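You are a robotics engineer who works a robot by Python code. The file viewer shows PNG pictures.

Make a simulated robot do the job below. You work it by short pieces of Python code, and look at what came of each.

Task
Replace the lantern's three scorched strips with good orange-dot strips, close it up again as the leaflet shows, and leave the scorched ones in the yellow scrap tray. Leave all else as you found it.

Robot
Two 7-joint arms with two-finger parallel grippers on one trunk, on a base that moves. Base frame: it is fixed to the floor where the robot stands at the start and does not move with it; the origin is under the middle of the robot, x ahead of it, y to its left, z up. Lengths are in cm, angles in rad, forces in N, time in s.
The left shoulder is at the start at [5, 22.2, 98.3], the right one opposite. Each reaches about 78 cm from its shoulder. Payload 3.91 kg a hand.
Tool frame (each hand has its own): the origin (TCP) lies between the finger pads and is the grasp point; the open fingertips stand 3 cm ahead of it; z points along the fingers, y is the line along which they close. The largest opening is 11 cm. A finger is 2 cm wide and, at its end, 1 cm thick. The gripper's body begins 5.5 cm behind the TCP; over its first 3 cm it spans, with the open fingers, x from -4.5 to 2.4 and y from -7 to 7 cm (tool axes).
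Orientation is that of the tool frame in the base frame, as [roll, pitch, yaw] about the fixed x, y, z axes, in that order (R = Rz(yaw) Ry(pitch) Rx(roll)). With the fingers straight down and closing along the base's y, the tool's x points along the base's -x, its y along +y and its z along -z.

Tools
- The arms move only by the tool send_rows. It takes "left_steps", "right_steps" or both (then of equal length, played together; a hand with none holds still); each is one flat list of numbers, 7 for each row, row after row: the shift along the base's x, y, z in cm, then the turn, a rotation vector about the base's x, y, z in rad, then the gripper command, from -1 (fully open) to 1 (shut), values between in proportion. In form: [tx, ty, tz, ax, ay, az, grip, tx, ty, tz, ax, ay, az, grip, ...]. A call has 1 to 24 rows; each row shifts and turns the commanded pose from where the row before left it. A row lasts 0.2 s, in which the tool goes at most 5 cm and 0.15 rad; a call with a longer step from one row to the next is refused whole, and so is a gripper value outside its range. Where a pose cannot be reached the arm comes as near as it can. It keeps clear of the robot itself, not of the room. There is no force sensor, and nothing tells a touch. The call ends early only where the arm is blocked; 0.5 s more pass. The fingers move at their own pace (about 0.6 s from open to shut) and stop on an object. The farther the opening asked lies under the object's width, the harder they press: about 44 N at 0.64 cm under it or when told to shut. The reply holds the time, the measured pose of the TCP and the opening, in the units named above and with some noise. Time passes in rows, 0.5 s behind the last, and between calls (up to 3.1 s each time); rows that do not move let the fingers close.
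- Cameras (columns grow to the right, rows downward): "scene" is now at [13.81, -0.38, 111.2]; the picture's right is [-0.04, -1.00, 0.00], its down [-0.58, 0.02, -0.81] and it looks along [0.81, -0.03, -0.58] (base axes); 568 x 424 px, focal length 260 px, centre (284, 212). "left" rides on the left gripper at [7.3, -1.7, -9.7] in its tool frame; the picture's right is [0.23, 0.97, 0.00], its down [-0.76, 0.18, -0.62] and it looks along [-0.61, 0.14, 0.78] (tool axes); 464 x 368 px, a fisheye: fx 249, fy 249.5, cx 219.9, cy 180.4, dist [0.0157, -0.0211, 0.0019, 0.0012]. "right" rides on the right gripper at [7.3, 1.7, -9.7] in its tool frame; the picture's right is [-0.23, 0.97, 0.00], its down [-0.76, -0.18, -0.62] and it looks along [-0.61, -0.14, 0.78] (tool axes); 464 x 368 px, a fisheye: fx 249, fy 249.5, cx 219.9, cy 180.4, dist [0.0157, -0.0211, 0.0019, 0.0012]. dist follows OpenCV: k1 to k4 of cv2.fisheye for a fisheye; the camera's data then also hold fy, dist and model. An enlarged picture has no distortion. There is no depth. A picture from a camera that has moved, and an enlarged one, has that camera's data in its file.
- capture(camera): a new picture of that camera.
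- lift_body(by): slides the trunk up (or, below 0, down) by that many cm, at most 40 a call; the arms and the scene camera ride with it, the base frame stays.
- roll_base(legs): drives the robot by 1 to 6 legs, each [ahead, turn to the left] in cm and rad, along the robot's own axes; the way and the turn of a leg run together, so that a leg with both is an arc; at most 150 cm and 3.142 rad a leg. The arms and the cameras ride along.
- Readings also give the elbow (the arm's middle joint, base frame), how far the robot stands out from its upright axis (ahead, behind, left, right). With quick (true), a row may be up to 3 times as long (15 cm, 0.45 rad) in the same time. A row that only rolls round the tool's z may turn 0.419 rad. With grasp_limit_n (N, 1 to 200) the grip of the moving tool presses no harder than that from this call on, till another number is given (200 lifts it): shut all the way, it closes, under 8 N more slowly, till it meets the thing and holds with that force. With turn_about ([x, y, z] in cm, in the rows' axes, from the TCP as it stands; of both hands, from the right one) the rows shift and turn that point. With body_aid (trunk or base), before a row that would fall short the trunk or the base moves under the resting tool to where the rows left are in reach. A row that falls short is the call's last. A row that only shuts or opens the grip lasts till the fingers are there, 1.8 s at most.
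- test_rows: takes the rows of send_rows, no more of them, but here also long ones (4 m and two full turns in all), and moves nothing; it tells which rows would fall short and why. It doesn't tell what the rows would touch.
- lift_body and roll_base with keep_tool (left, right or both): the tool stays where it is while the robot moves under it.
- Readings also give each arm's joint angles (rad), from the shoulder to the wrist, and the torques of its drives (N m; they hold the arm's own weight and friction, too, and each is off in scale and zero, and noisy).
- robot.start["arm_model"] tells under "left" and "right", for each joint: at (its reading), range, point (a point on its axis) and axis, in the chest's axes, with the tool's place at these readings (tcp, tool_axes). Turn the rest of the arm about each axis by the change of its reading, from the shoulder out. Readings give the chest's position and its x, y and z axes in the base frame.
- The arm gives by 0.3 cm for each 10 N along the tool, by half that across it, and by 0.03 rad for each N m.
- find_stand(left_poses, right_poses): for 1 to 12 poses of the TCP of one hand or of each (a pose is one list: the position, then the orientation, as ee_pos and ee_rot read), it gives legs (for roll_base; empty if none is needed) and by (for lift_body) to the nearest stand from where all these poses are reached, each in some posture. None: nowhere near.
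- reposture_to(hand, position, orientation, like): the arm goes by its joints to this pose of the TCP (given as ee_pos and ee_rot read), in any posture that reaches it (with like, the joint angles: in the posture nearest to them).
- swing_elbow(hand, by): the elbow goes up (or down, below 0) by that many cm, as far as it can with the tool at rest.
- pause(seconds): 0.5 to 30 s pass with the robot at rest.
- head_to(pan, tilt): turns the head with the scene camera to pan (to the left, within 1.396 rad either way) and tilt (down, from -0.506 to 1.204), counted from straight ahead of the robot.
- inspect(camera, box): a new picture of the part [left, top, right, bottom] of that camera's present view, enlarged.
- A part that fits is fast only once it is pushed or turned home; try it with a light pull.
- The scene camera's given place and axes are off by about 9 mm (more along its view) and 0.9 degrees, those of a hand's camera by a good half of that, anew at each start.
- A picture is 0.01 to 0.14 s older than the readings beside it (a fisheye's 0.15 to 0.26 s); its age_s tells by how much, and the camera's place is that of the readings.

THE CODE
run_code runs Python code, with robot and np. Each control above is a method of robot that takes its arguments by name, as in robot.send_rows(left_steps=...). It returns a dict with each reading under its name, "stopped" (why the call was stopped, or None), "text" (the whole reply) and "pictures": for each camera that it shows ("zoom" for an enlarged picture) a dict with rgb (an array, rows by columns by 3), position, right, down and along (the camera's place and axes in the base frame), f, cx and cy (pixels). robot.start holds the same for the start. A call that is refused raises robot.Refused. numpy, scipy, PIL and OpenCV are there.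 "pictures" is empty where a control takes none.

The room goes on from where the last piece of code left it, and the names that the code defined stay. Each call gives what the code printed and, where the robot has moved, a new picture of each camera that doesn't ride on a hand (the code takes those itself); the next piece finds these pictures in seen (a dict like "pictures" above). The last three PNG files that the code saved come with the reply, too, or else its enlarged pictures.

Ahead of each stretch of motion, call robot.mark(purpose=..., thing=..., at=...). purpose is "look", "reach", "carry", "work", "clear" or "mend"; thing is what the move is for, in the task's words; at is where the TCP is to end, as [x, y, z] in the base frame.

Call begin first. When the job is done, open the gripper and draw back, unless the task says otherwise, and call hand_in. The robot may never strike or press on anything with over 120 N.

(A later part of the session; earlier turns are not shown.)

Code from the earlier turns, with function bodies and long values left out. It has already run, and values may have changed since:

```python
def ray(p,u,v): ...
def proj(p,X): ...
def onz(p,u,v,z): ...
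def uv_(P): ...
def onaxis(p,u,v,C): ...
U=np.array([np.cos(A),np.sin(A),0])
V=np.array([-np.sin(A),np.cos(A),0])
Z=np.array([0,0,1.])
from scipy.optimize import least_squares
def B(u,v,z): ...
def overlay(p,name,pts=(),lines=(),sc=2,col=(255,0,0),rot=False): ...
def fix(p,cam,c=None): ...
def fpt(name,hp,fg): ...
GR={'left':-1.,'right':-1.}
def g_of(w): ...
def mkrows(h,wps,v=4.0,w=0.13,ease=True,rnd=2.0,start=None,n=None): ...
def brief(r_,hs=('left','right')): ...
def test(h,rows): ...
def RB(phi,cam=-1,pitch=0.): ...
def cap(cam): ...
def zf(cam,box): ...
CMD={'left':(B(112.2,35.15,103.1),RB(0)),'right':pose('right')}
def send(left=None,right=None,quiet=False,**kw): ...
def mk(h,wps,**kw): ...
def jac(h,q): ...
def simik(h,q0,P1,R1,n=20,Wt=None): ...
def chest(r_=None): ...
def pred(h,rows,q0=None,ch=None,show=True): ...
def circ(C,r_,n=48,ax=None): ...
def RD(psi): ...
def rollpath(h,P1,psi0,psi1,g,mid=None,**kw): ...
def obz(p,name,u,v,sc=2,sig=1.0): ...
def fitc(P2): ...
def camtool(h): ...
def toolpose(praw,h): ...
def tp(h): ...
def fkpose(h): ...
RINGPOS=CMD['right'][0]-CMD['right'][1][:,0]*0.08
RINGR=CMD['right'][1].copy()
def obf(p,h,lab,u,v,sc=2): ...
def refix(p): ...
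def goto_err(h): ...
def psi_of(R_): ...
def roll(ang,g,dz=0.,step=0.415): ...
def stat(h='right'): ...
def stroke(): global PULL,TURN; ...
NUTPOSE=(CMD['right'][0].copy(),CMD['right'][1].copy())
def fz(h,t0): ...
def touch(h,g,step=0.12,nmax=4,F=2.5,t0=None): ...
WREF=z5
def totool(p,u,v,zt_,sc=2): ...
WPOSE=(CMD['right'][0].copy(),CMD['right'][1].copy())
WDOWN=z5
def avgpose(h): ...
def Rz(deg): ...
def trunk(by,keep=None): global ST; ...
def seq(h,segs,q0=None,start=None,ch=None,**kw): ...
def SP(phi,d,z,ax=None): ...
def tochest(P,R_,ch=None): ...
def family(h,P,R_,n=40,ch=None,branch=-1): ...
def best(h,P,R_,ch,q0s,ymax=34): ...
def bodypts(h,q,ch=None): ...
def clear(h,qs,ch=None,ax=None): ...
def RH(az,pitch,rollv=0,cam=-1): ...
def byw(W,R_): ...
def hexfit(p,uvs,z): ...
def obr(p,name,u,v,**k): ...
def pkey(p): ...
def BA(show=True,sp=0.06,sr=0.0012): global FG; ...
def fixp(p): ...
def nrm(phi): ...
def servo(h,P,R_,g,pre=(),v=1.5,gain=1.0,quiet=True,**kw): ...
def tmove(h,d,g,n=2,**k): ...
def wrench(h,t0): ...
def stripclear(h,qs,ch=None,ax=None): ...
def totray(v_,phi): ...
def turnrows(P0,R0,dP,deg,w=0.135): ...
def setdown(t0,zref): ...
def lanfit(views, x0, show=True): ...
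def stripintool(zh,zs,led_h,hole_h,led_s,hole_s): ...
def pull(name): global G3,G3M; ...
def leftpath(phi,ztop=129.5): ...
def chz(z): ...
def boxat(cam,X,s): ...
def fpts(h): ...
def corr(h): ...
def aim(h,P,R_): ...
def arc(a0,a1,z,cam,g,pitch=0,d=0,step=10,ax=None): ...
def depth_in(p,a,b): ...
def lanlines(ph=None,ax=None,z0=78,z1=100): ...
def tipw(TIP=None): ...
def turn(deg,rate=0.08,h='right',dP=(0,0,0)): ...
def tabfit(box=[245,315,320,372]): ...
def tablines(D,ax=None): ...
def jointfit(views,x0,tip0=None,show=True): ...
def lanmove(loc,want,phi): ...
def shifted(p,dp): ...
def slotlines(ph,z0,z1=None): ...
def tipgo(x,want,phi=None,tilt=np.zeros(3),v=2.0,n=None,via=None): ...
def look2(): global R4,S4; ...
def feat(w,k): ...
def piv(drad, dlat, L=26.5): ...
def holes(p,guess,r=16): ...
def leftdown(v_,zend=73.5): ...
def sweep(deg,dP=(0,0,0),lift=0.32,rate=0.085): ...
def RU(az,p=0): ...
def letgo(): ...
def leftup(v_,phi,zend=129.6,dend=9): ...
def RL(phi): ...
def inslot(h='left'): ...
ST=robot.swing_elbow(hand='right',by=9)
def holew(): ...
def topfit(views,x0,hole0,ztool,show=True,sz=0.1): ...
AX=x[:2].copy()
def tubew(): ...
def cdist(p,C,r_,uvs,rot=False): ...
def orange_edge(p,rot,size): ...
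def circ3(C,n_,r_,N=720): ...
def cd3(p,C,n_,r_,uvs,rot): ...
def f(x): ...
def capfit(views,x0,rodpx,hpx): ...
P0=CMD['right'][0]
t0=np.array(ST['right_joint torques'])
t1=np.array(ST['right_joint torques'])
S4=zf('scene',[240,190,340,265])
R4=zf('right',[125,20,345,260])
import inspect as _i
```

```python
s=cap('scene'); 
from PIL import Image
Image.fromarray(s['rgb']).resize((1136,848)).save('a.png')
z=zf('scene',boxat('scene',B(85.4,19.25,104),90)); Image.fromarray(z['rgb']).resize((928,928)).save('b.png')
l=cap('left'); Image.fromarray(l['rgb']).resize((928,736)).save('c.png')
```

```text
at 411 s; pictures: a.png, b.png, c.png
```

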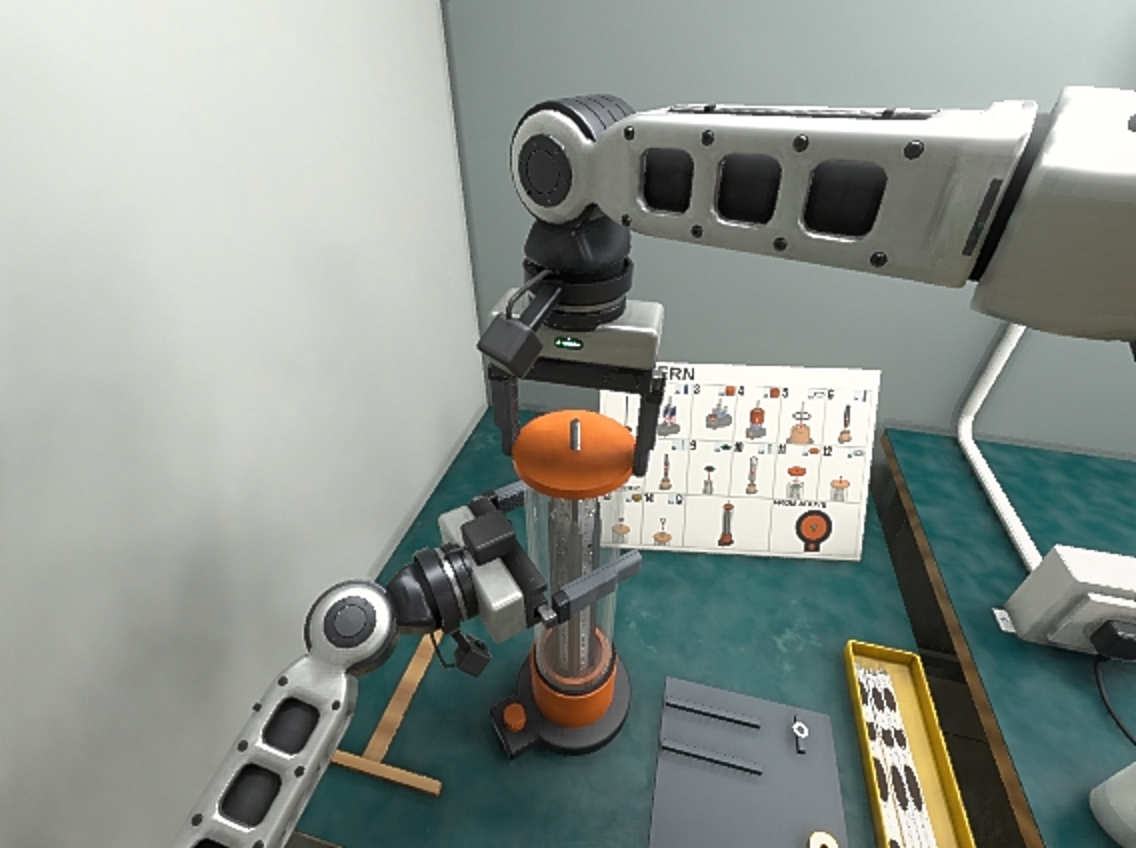

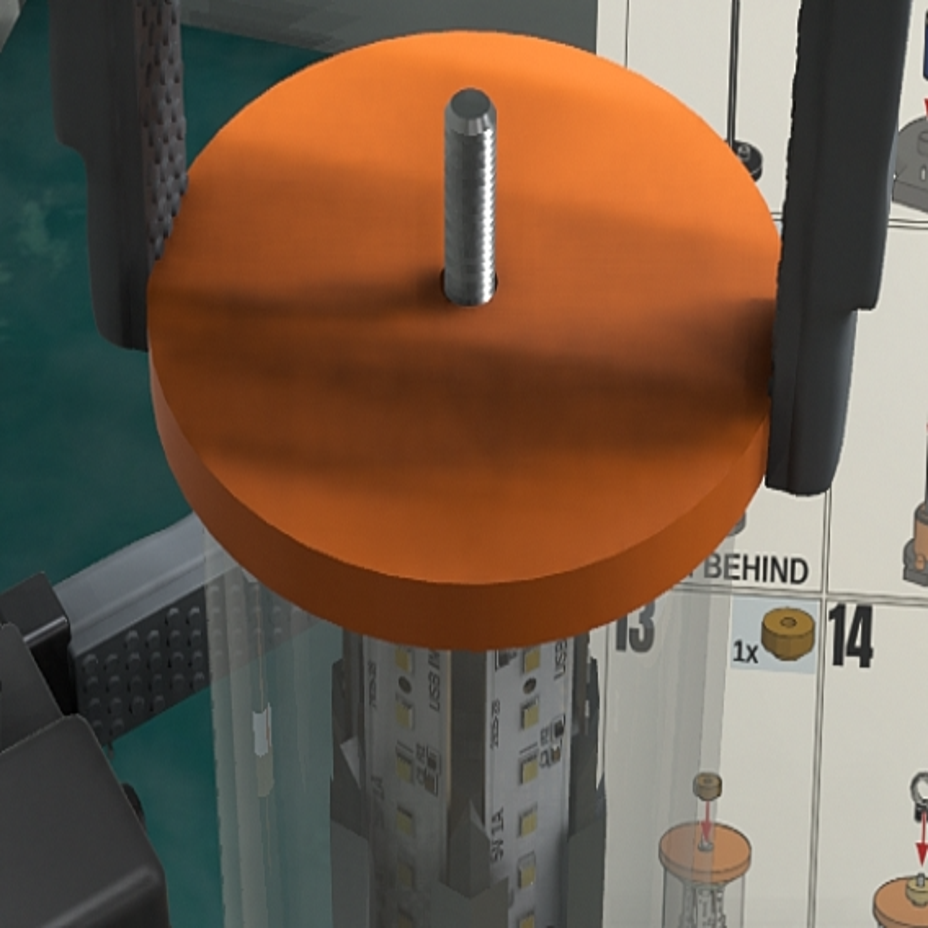

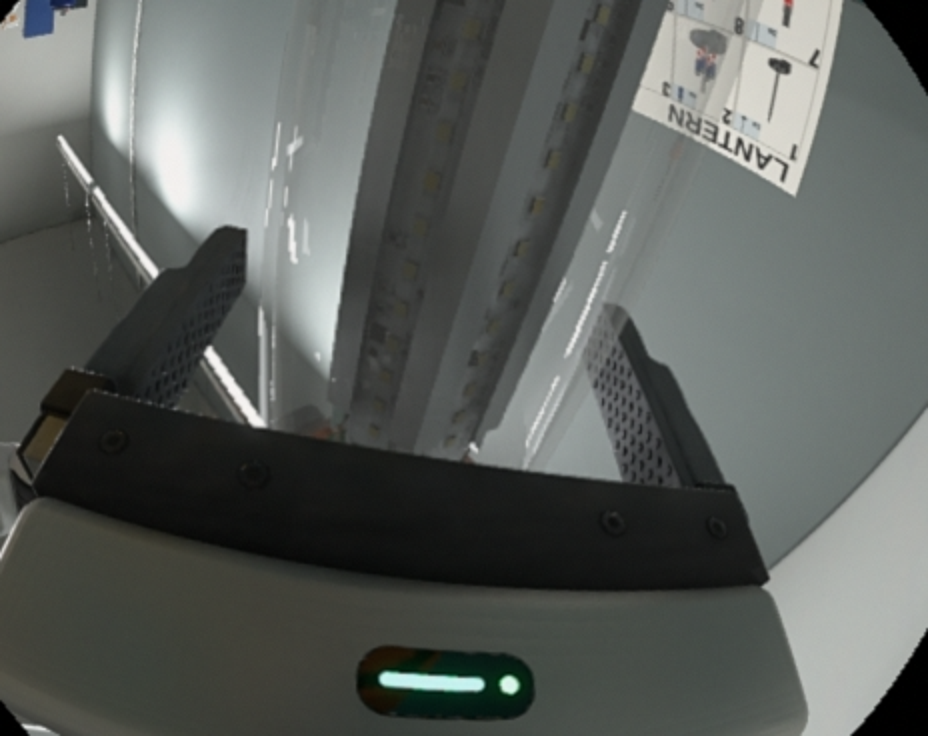

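```python
robot.mark(purpose='clear',thing='lantern cap',at=list(map(float,B(85.34,19.47,114.0))))
send(right=[[0,0,0.15,0,0,0,1],[0,0,0,0,0,0,-1]],quiet=True)
print(ST['right_grip_width'])
z=zf('scene',boxat('scene',B(85.4,19.25,104),90)); Image.fromarray(z['rgb']).resize((928,928)).save('b.png')
stat()
print(WPOSE if 'WPOSE' in globals() else None)
print(NUTPOSE if 'NUTPOSE' in globals() else None)
print(RINGPOS, RINGR)
```

```text
10.99
[ 85.48   19.298 108.461] cmd [ 85.338  19.472 108.6  ] psi -179.4 -180.0 tq [8.96, 0.7, 6.77, -1.11, 0.05, -0.06, -0.03] w 10.99 q7 1.169
(array([87.01 ,  7.794, 70.43 ]), array([[-0.984, -0.179,  0.   ],
       [-0.179,  0.984, -0.   ],
       [ 0.   , -0.   , -1.   ]]))
(array([75.891,  4.662, 69.7  ]), array([[-0.984, -0.179,  0.   ],
       [-0.179,  0.984, -0.   ],
       [ 0.   , -0.   , -1.   ]]))
[70.364  3.187 71.12 ] [[ 0.105  0.994  0.   ]
 [ 0.994 -0.105  0.   ]
 [ 0.     0.    -1.   ]]
at 412 s; pictures: scene, b.png
```

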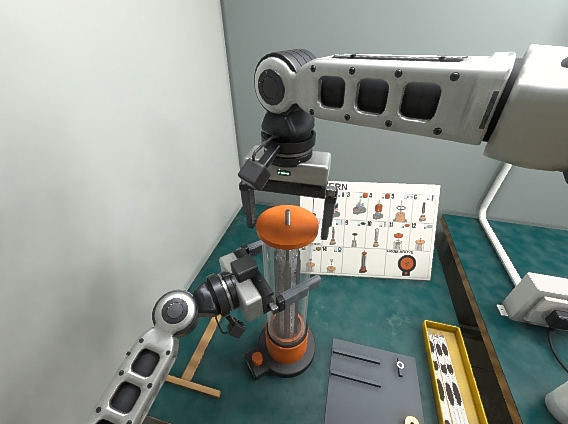

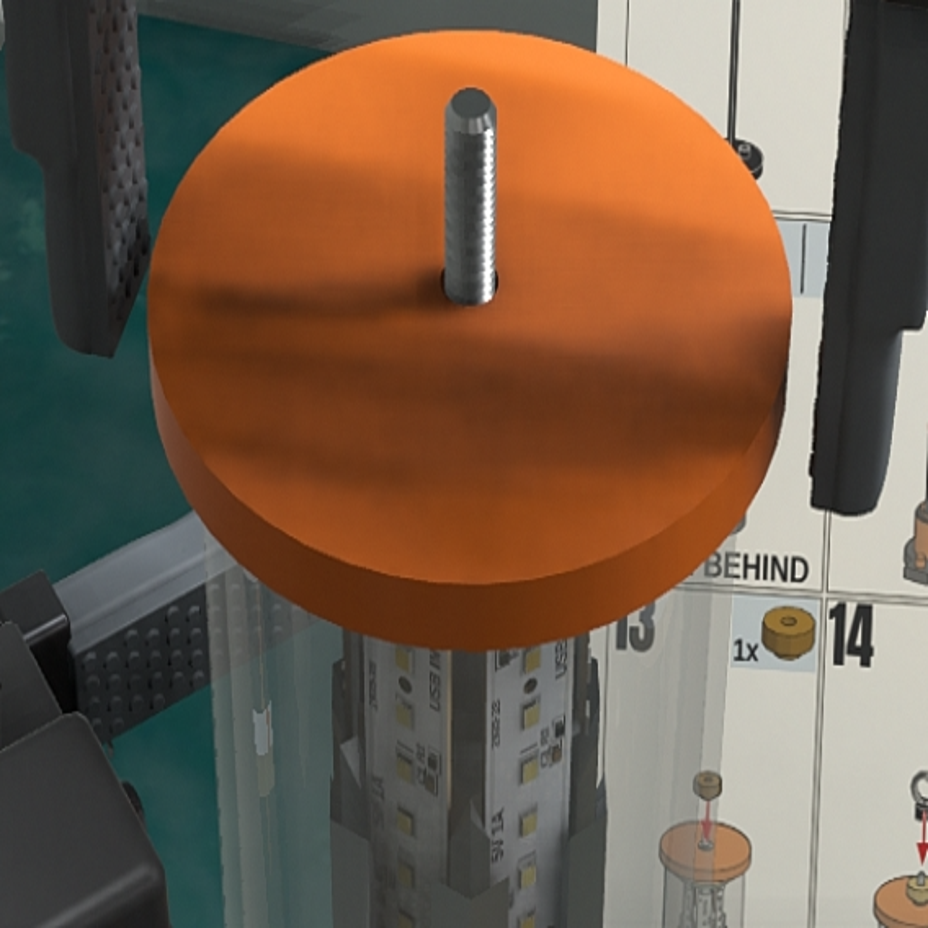

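```python
SC=z
a,_=onaxis(SC,470/2,103/2,B(85.37,19.25,0)); b,_=onaxis(SC,470/2,284/2,B(85.37,19.25,0)); print(uv_(a),uv_(b),a[2]-b[2])
r=cap('right'); Image.fromarray(r['rgb']).resize((928,736)).save('a.png')
RZ=zf('right',boxat('right',B(85.37,19.25,108.3),110)); overlay(RZ,'b.png',pts=[B(85.37,19.25,109.5),B(85.37,19.25,106.95)])
zw=zf('scene',boxat('scene',B(87,-7.91,67.5),60)); overlay(zw,'c.png',pts=[B(87,-7.91,67.5)])
print(RZ['rgb'].shape, zw['rgb'].shape)
```

```text
[ 85.037  20.46  109.482] [ 85.025  20.497 106.611] 2.870986553409736
(464, 464, 3) (424, 568, 3)
at 412 s; pictures: a.png, b.png, c.png
```

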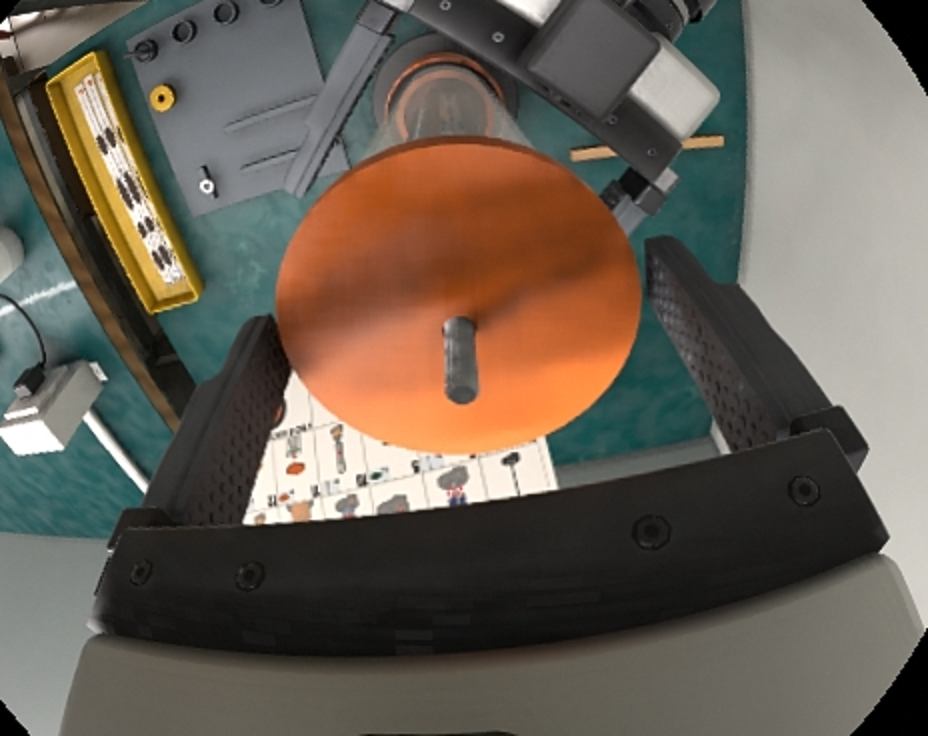

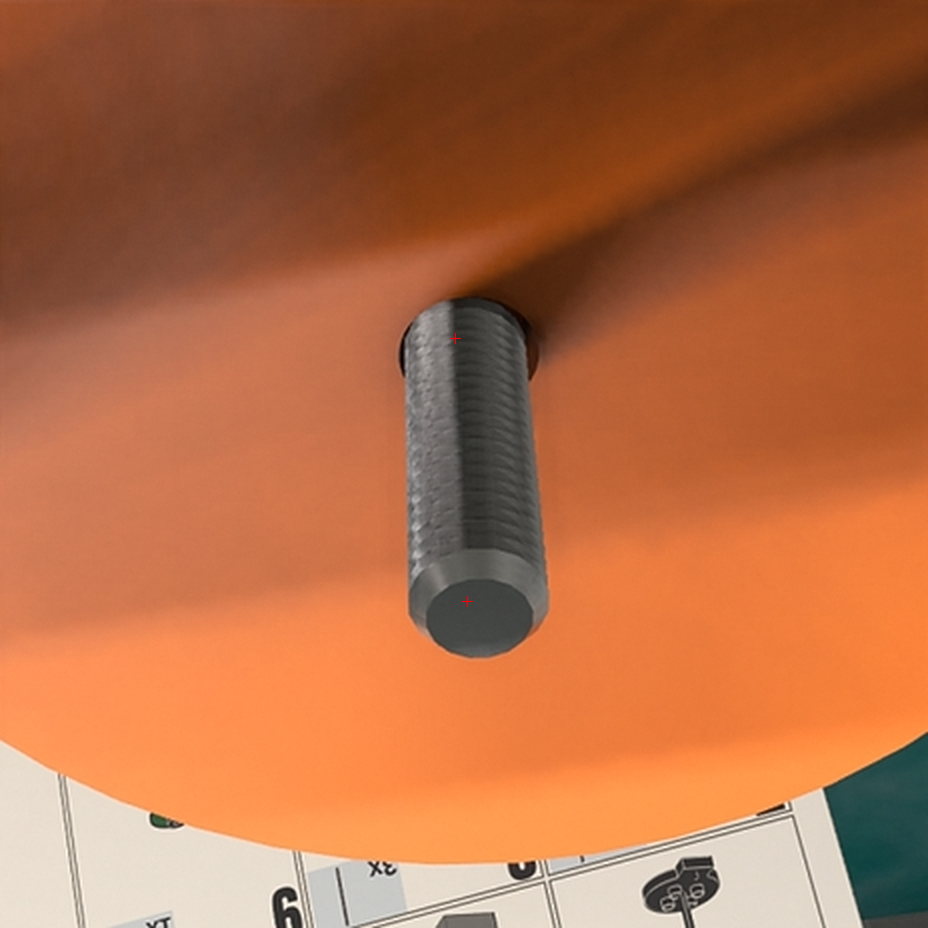

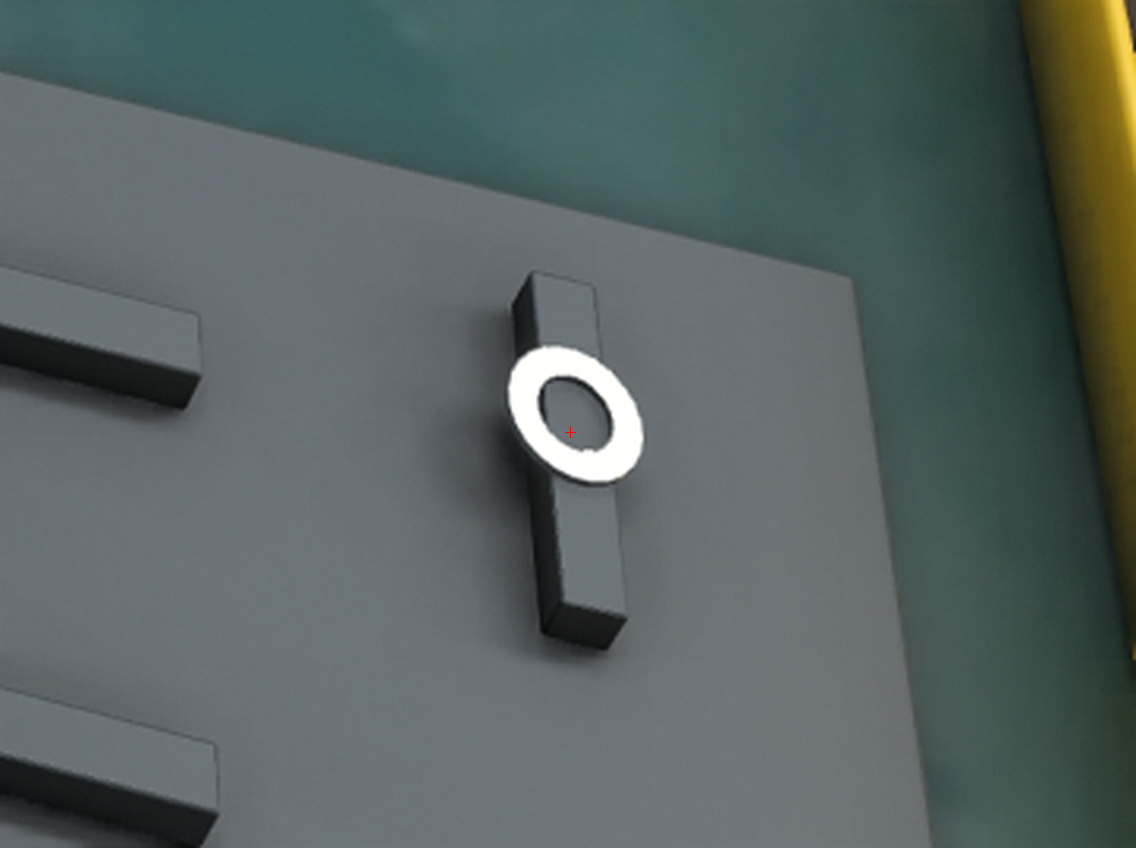

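```python
kx,ky=568/928,424/928
a,_=onaxis(SC,470*kx,103*ky,B(85.37,19.25,0)); b,_=onaxis(SC,470*kx,284*ky,B(85.37,19.25,0)); print(uv_(a),uv_(b),a[2]-b[2])
P_,R_=tp('right')
for (u,v,zz) in [(479,617,109.5),(470,354,106.95)]:
    t=totool(RZ,u,v,P_[2]-zz); print(t, uv_(P_+R_@t))
print(uv_(onz(zw,576/2,414/2,67.6)),uv_(onz(zw,576/2,414/2,67.8)),uv_(onz(zw,576/2,414/2,68.0)))
print(uv_(WPOSE[0]))
rows=mk('right',[(B(85.34,19.47,114.5),None,-1),(B(84,10,115.5),None,-1),(B(85,-2,104),None,0.2),(B(87,-7.9,84),None,g_of(2.6)),(B(87,-7.9,75),None,None)])
print(len(rows)); pred('right',rows); 
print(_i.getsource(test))
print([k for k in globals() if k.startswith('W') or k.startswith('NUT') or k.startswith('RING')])
```

```text
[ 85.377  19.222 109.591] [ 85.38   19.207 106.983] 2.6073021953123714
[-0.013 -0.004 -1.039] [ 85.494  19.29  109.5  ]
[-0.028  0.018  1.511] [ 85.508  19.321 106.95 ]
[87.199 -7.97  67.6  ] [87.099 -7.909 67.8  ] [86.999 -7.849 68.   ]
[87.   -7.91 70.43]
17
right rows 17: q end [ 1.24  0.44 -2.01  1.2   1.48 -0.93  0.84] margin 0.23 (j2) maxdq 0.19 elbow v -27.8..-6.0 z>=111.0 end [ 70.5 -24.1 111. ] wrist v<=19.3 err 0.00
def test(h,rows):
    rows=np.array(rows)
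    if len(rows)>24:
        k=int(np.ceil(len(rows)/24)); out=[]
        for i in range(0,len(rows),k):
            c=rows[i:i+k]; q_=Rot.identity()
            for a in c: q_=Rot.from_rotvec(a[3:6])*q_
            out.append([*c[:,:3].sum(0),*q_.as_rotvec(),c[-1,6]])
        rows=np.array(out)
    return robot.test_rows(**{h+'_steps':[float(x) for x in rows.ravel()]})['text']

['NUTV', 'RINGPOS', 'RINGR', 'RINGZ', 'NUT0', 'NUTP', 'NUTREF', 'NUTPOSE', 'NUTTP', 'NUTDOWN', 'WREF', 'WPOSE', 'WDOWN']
at 412 s; pictures: none, as the robot has not moved
```

```python
robot.mark(purpose='reach',thing='washer',at=list(map(float,B(87,-7.9,70.45))))
rows=mk('right',[(B(85.34,19.47,114.2),None,-1),(B(84.5,10,114.8),None,-1),(B(85.5,-2,104),None,0.2),(B(87,-7.75,84),None,g_of(2.6)),(B(87,-7.75,73.0),None,None)])
print(test('right',rows))
send(right=rows)
robot.pause(seconds=0.5)
stat()
W1=zf('right',boxat('right',B(87.1,-7.91,67.8),110)); overlay(W1,'a.png',pts=[B(87.1,-7.91,67.8)])
print(type(WREF),type(WDOWN))
try:
    overlay(WREF,'b.png'); overlay(WDOWN,'c.png')
except Exception as e: print(e)
```

```text
every row is in reach
t 416.1 stopped None
 right uvz [87.171 -8.087 72.79 ] z-axis [ 0.001  0.009 -1.   ] x-axis [-1.    -0.012 -0.001] w 2.53 q [ 1.2   0.41 -2.01  1.13  1.48 -0.9   0.81] tq [ 8.42 -0.22  6.06  0.52  0.01  0.13  0.03] elbow [ 70.3 -23.3 109.9]
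  meas-cmd right [ 0.171 -0.337 -0.21 ] [ 8.598 -0.95  11.597]
[87.132 -8.083 72.908] cmd [87.   -7.75 73.  ] psi -179.4 -180.0 tq [8.42, -0.22, 6.06, 0.52, 0.01, 0.13, 0.03] w 2.53 q7 0.808
<class 'dict'> <class 'dict'>
at 417 s; pictures: scene, a.png, b.png, c.png
```

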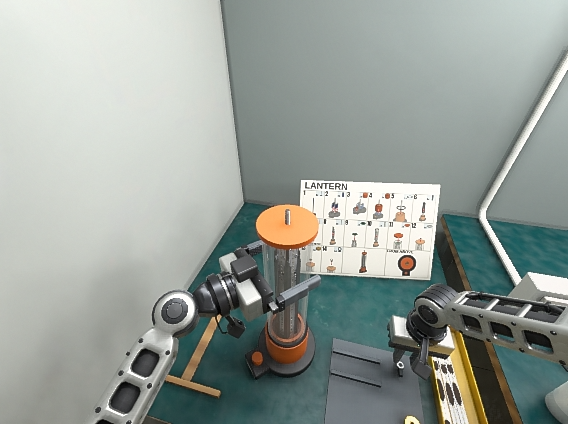

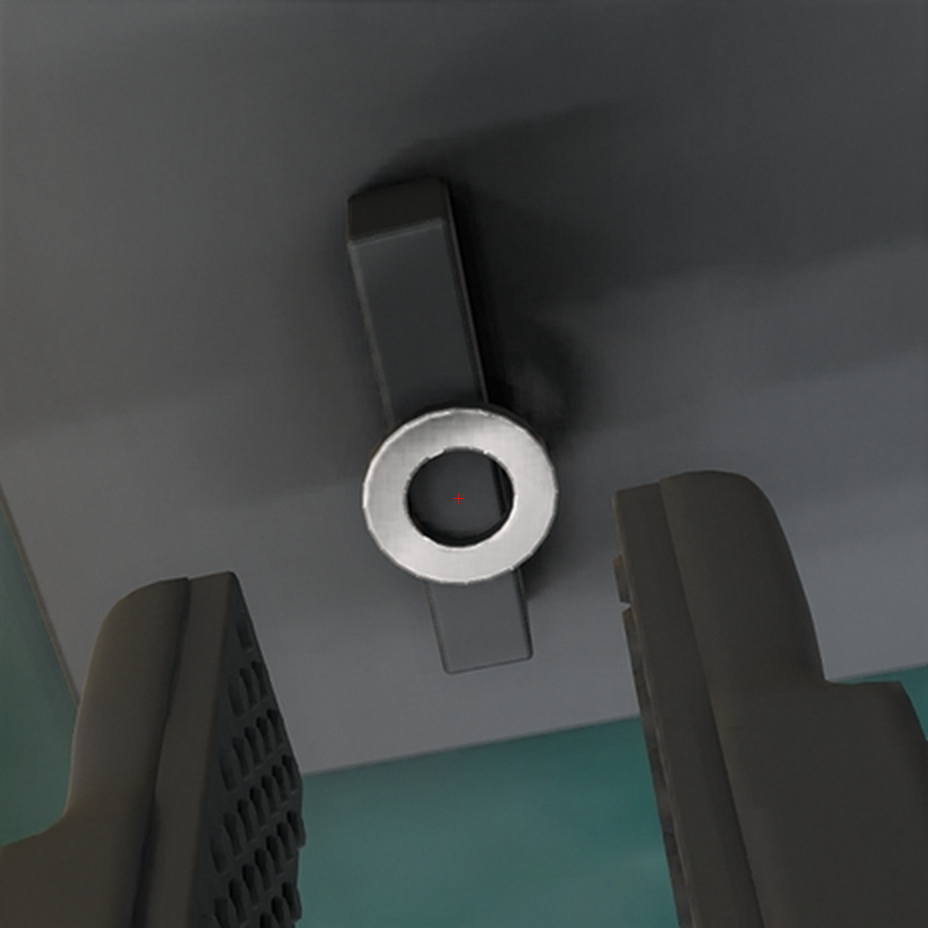

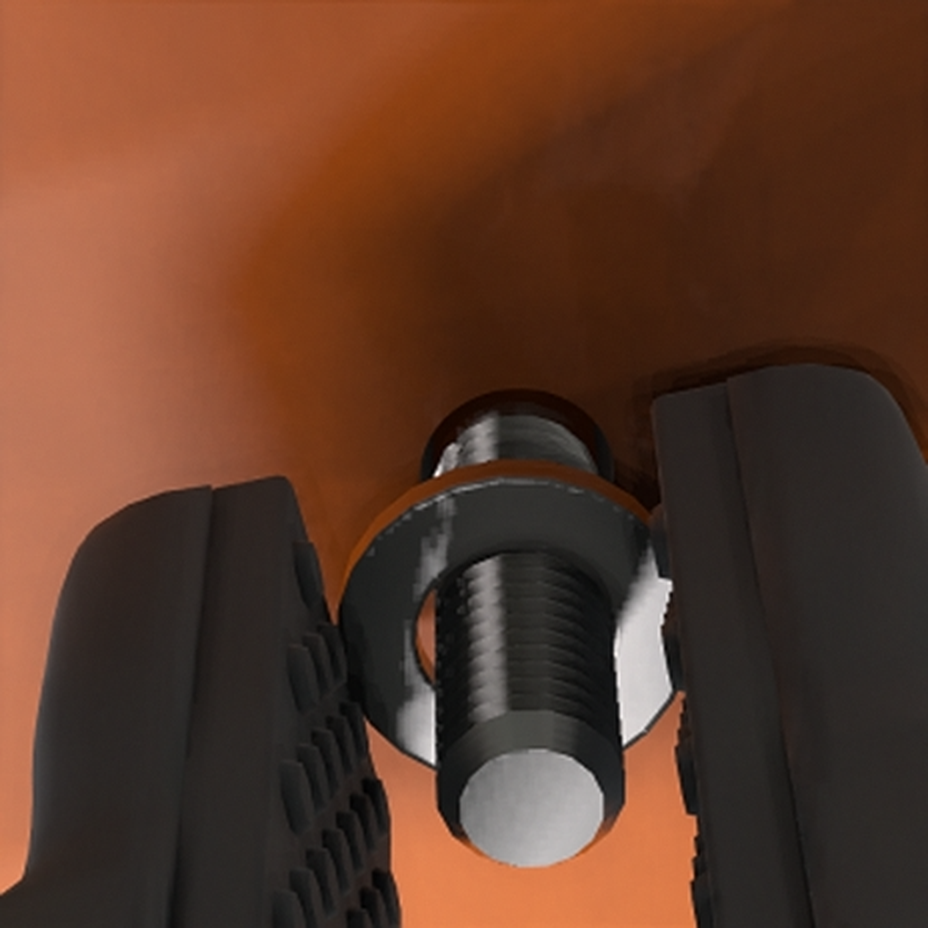

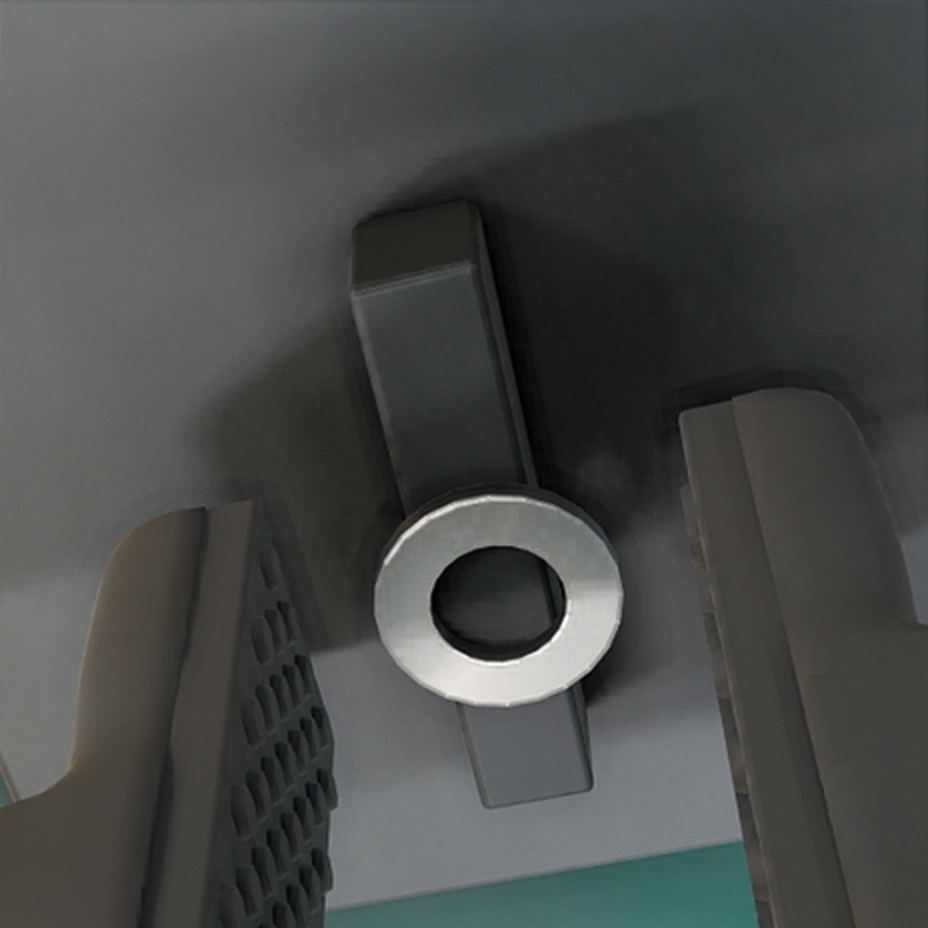

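```python
def disc(p,u,v,dpx,D):
    o,d=ray(p,u/2,v/2); d=d/np.linalg.norm(d); dist=D*p['f']*2/dpx/(d@p['along']); X=o+d*dist
    P_,R_=toolpose(p['raw'],p['cam']); return uv_(X),R_.T@(X-P_),uv_(P_)
print(disc(W1,460.5,496,195,1.6)); print(disc(WDOWN,499,601,249,1.6))
print(totool(WDOWN,499,601,2.8), totool(W1,460.5,496,5.2))
# fingertip corners in WDOWN, to know where the tips are
print(totool(WDOWN,250,500,3.0), totool(WDOWN,682,410,3.0))
print(totool(WREF,285,477,3.0), totool(WREF,653,400,3.0), totool(WREF,520,622,2.8))
```

```text
(array([87.084, -7.887, 67.795]), array([0.045, 0.165, 5.114]), array([87.132, -8.083, 72.908]))
(array([87.08 , -7.97 , 67.897]), array([0.075, 0.024, 2.659]), array([87.15 , -7.991, 70.556]))
[-0.013  0.009  2.8  ] [0.001 0.159 5.2  ]
[ 0.963 -1.409  3.   ] [0.971 1.38  3.   ]
[ 0.949 -0.821  3.   ] [0.956 0.81  3.   ] [0.118 0.047 2.8  ]
at 417 s; pictures: none, as the robot has not moved
```

```python
d=CMD['right'][1]@np.array([0.03,0.165,2.48])
send(right=[[*(d*0.5),0,0,0,g_of(2.6)],[*(d*0.35),0,0,0,g_of(2.6)],[*(d*0.15),0,0,0,g_of(2.6)]],quiet=True)
robot.pause(seconds=0.5)
stat()
W2=zf('right',[175,110,275,210]); overlay(W2,'a.png')
```

```text
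[87.052 -7.958 70.522] cmd [86.97  -7.585 70.52 ] psi -179.4 -180.0 tq [8.66, 0.33, 6.13, 0.5, 0.17, 0.04, -0.1] w 2.53 q7 0.763
at 418 s; pictures: scene, a.png
```

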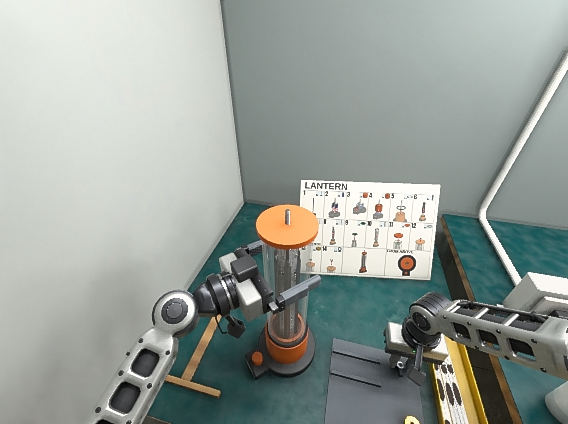

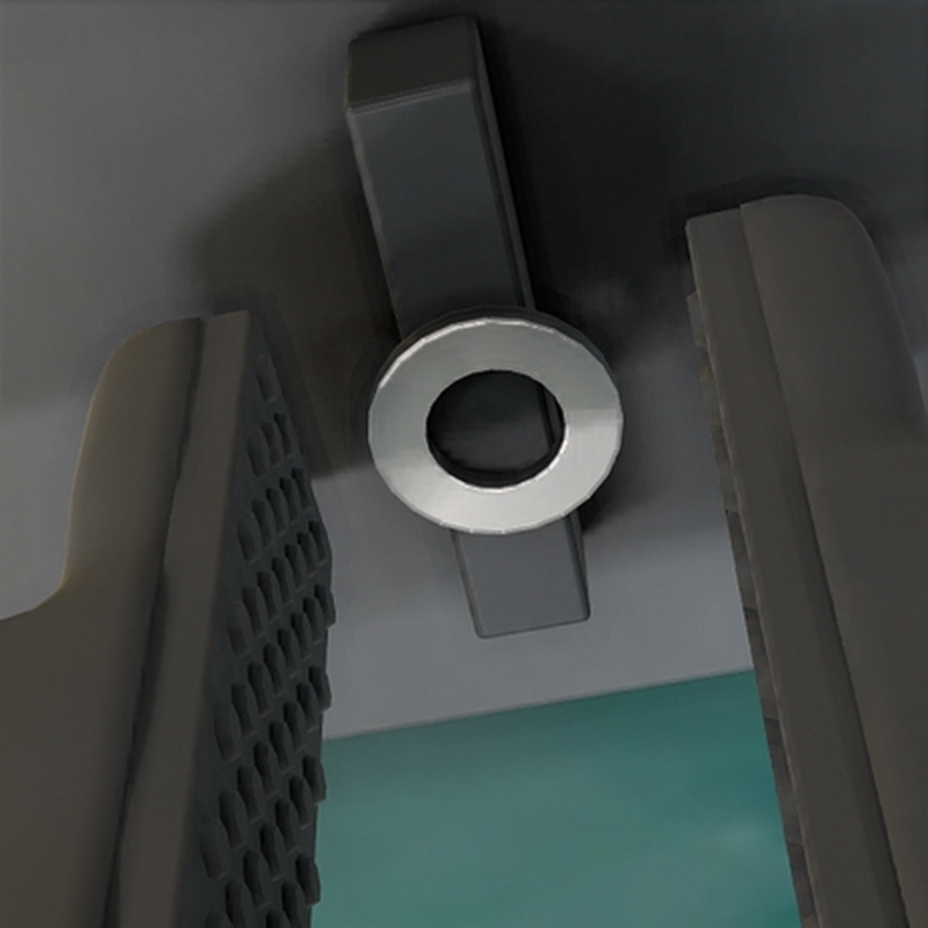

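```python
w_=disc(W2,496,426,254,1.6); print(w_)
if abs(w_[1][1])<0.1 and 2.45<w_[1][2]<2.85:
    send(right=[[0,0,0,0,0,0,1]],quiet=True,grasp_limit_n=8)
    robot.pause(seconds=0.5)
    stat()
    W3=zf('right',[175,110,275,210]); overlay(W3,'a.png')
```

```text
(array([87.052, -7.965, 67.981]), array([ 0.006, -0.027,  2.542]), array([87.052, -7.958, 70.522]))
[87.05  -7.968 70.522] cmd [86.97  -7.585 70.52 ] psi -179.4 -180.0 tq [9.02, -0.15, 5.82, 0.67, 0.1, 0.04, -0.07] w 1.43 q7 0.763
at 421 s; pictures: scene, a.png
```

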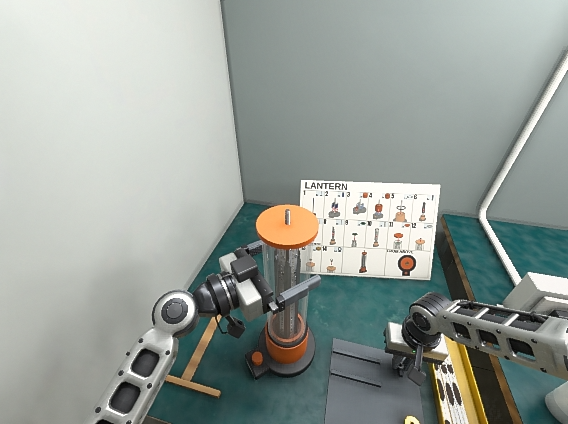

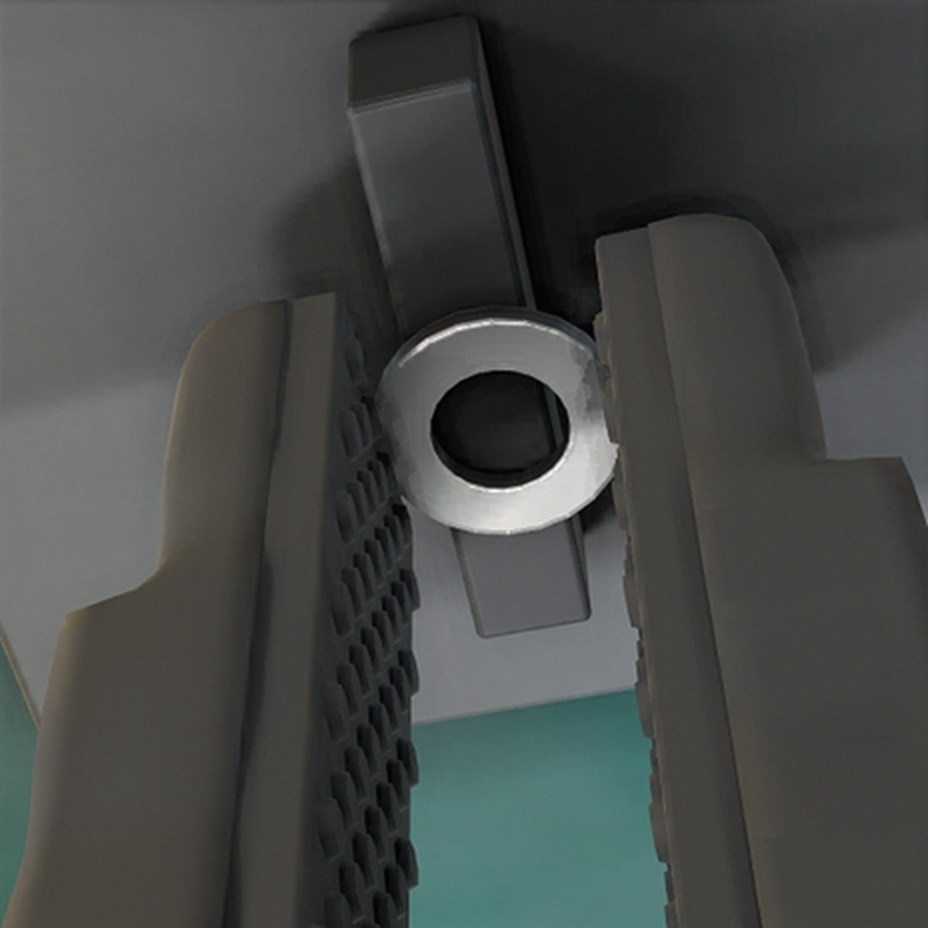

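```python
robot.mark(purpose='carry',thing='washer',at=list(map(float,B(85.34,19.47,110.1))))
rows=mk('right',[(B(86.97,-7.6,76),None,1),(B(85.8,-2,103),None,1),(B(85.0,9,114.8),None,1),(B(85.34,19.47,114.8),None,1),(B(85.34,19.47,113.0),None,1)],v=3.8)
print(len(rows),test('right',rows))
send(right=rows)
robot.pause(seconds=0.5)
stat()
W4=zf('right',[175,110,275,210]); overlay(W4,'a.png')
S5=zf('scene',boxat('scene',B(85.4,19.25,110),48)); overlay(S5,'b.png')
```

```text
18 every row is in reach
t 424.5 stopped None
 right uvz [ 85.496  19.072 112.68 ] z-axis [ 0.001  0.009 -1.   ] x-axis [-1.    -0.01  -0.001] w 1.43 q [ 1.9  -0.16 -1.68  1.    1.93 -1.61  1.14] tq [ 8.81  1.98  7.04 -1.08  0.1   0.11 -0.05] elbow [ 72.1  -6.4 129.8]
  meas-cmd right [ 0.156 -0.398 -0.32 ] [ 8.597 -0.959  9.597]
[ 85.339  19.166 112.844] cmd [ 85.34  19.47 113.  ] psi -179.4 -180.0 tq [8.81, 1.98, 7.04, -1.08, 0.1, 0.11, -0.05] w 1.43 q7 1.143
at 425 s; pictures: scene, a.png, b.png
```

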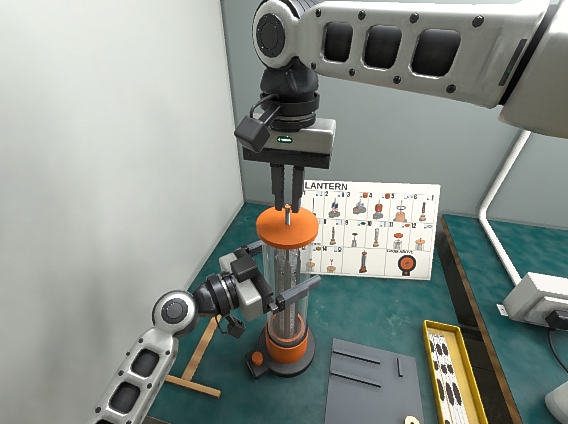

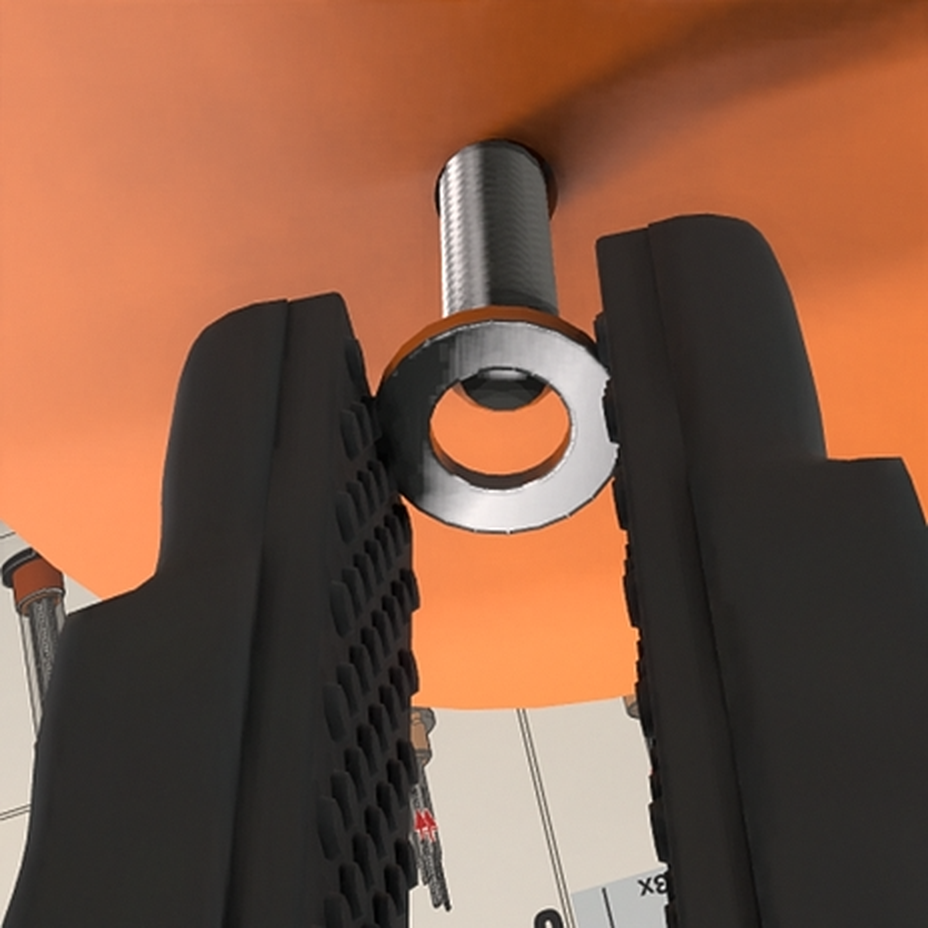

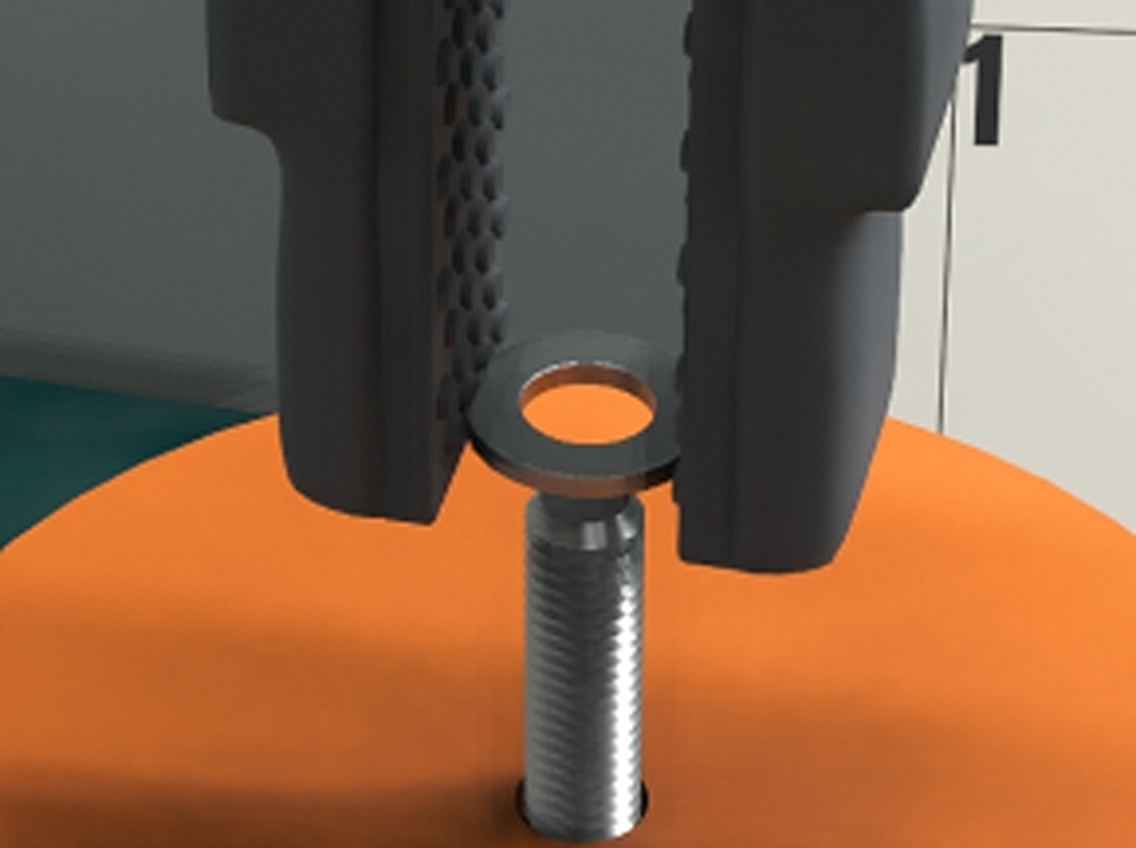

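```python
def relfit(Rp,Sp,obsR,obsS,x0,ztool=None,show=True):
    """obs: dict name->(u,v) 2x px ; names: 'part','rod','cap' ; part may be list of (dz,(u,v))"""
    def f(x):
        Wc=B(*x[:3]); pts={'rod':B(AX[0],AX[1],109.5),'cap':B(AX[0],AX[1],106.9)}
        r=[]
        for p,obs,dp in ((Rp,obsR,x[3:6]),(Sp,obsS,x[6:9])):
            for k,a in obs.items():
                X=pts[k] if k in pts else Wc+Z*float(k)
                r+=list((proj(p,X-dp)*2-a)/2/p['f']*np.linalg.norm(X-p['position'])/0.015)
            r+=list(dp/0.2)
        if ztool is not None:
            P_,R_=toolpose(Rp['raw'],'right'); r.append(((R_.T@(Wc-x[3:6]-P_))[2]-ztool)/0.1)
        return np.array(r)
    s=least_squares(f,[*x0,0,0,0,0,0,0]); x=s.x; cov=np.linalg.inv(s.jac.T@s.jac)
    if show: print('part-rod',np.round(x[:3]-[AX[0],AX[1],109.5],3),'sd',np.sqrt(np.diag(cov)[:3]).round(3),'shiftR',uv_(x[3:6]),'shiftS',uv_(x[6:9]),'max',np.abs(s.fun).max().round(1))
    return x[:3]-[AX[0],AX[1],109.5]
print(AX)
d_=relfit(W4,S5,{'0':(501.5,427),'rod':(504,371),'cap':(496,191)},{'0':(588,403),'rod':(586,494),'cap':(583,800)},[85.37,19.25,110.2],2.6)
```

```text
[85.318 19.272]
part-rod [-0.074 -0.038  0.785] sd [0.038 0.013 0.042] shiftR [-0.116  0.038  0.003] shiftS [-0.136  0.048 -0.054] max 1.2
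at 425 s; pictures: none, as the robot has not moved
```

```python
t0=np.array(ST['right_joint torques'])
d=U*0.06+V*0.04
send(right=[[*(d-Z*0.45),0,0,0,1],[*(-Z*0.4),0,0,0,1],[*(-Z*0.3),0,0,0,1]],quiet=True)
robot.pause(seconds=0.5)
stat(); print(fz('right',t0))
W5=zf('right',[175,110,275,210]); overlay(W5,'a.png')
S6=zf('scene',boxat('scene',B(85.4,19.25,109),48)); overlay(S6,'b.png')
```

```text
[ 85.529  19.223 111.734] cmd [ 85.4   19.51 111.85] psi -179.3 -180.0 tq [8.88, 1.98, 7.11, -1.42, 0.07, 0.12, -0.08] w 1.43 q7 1.148
-0.4173710327175167
at 426 s; pictures: scene, a.png, b.png
```

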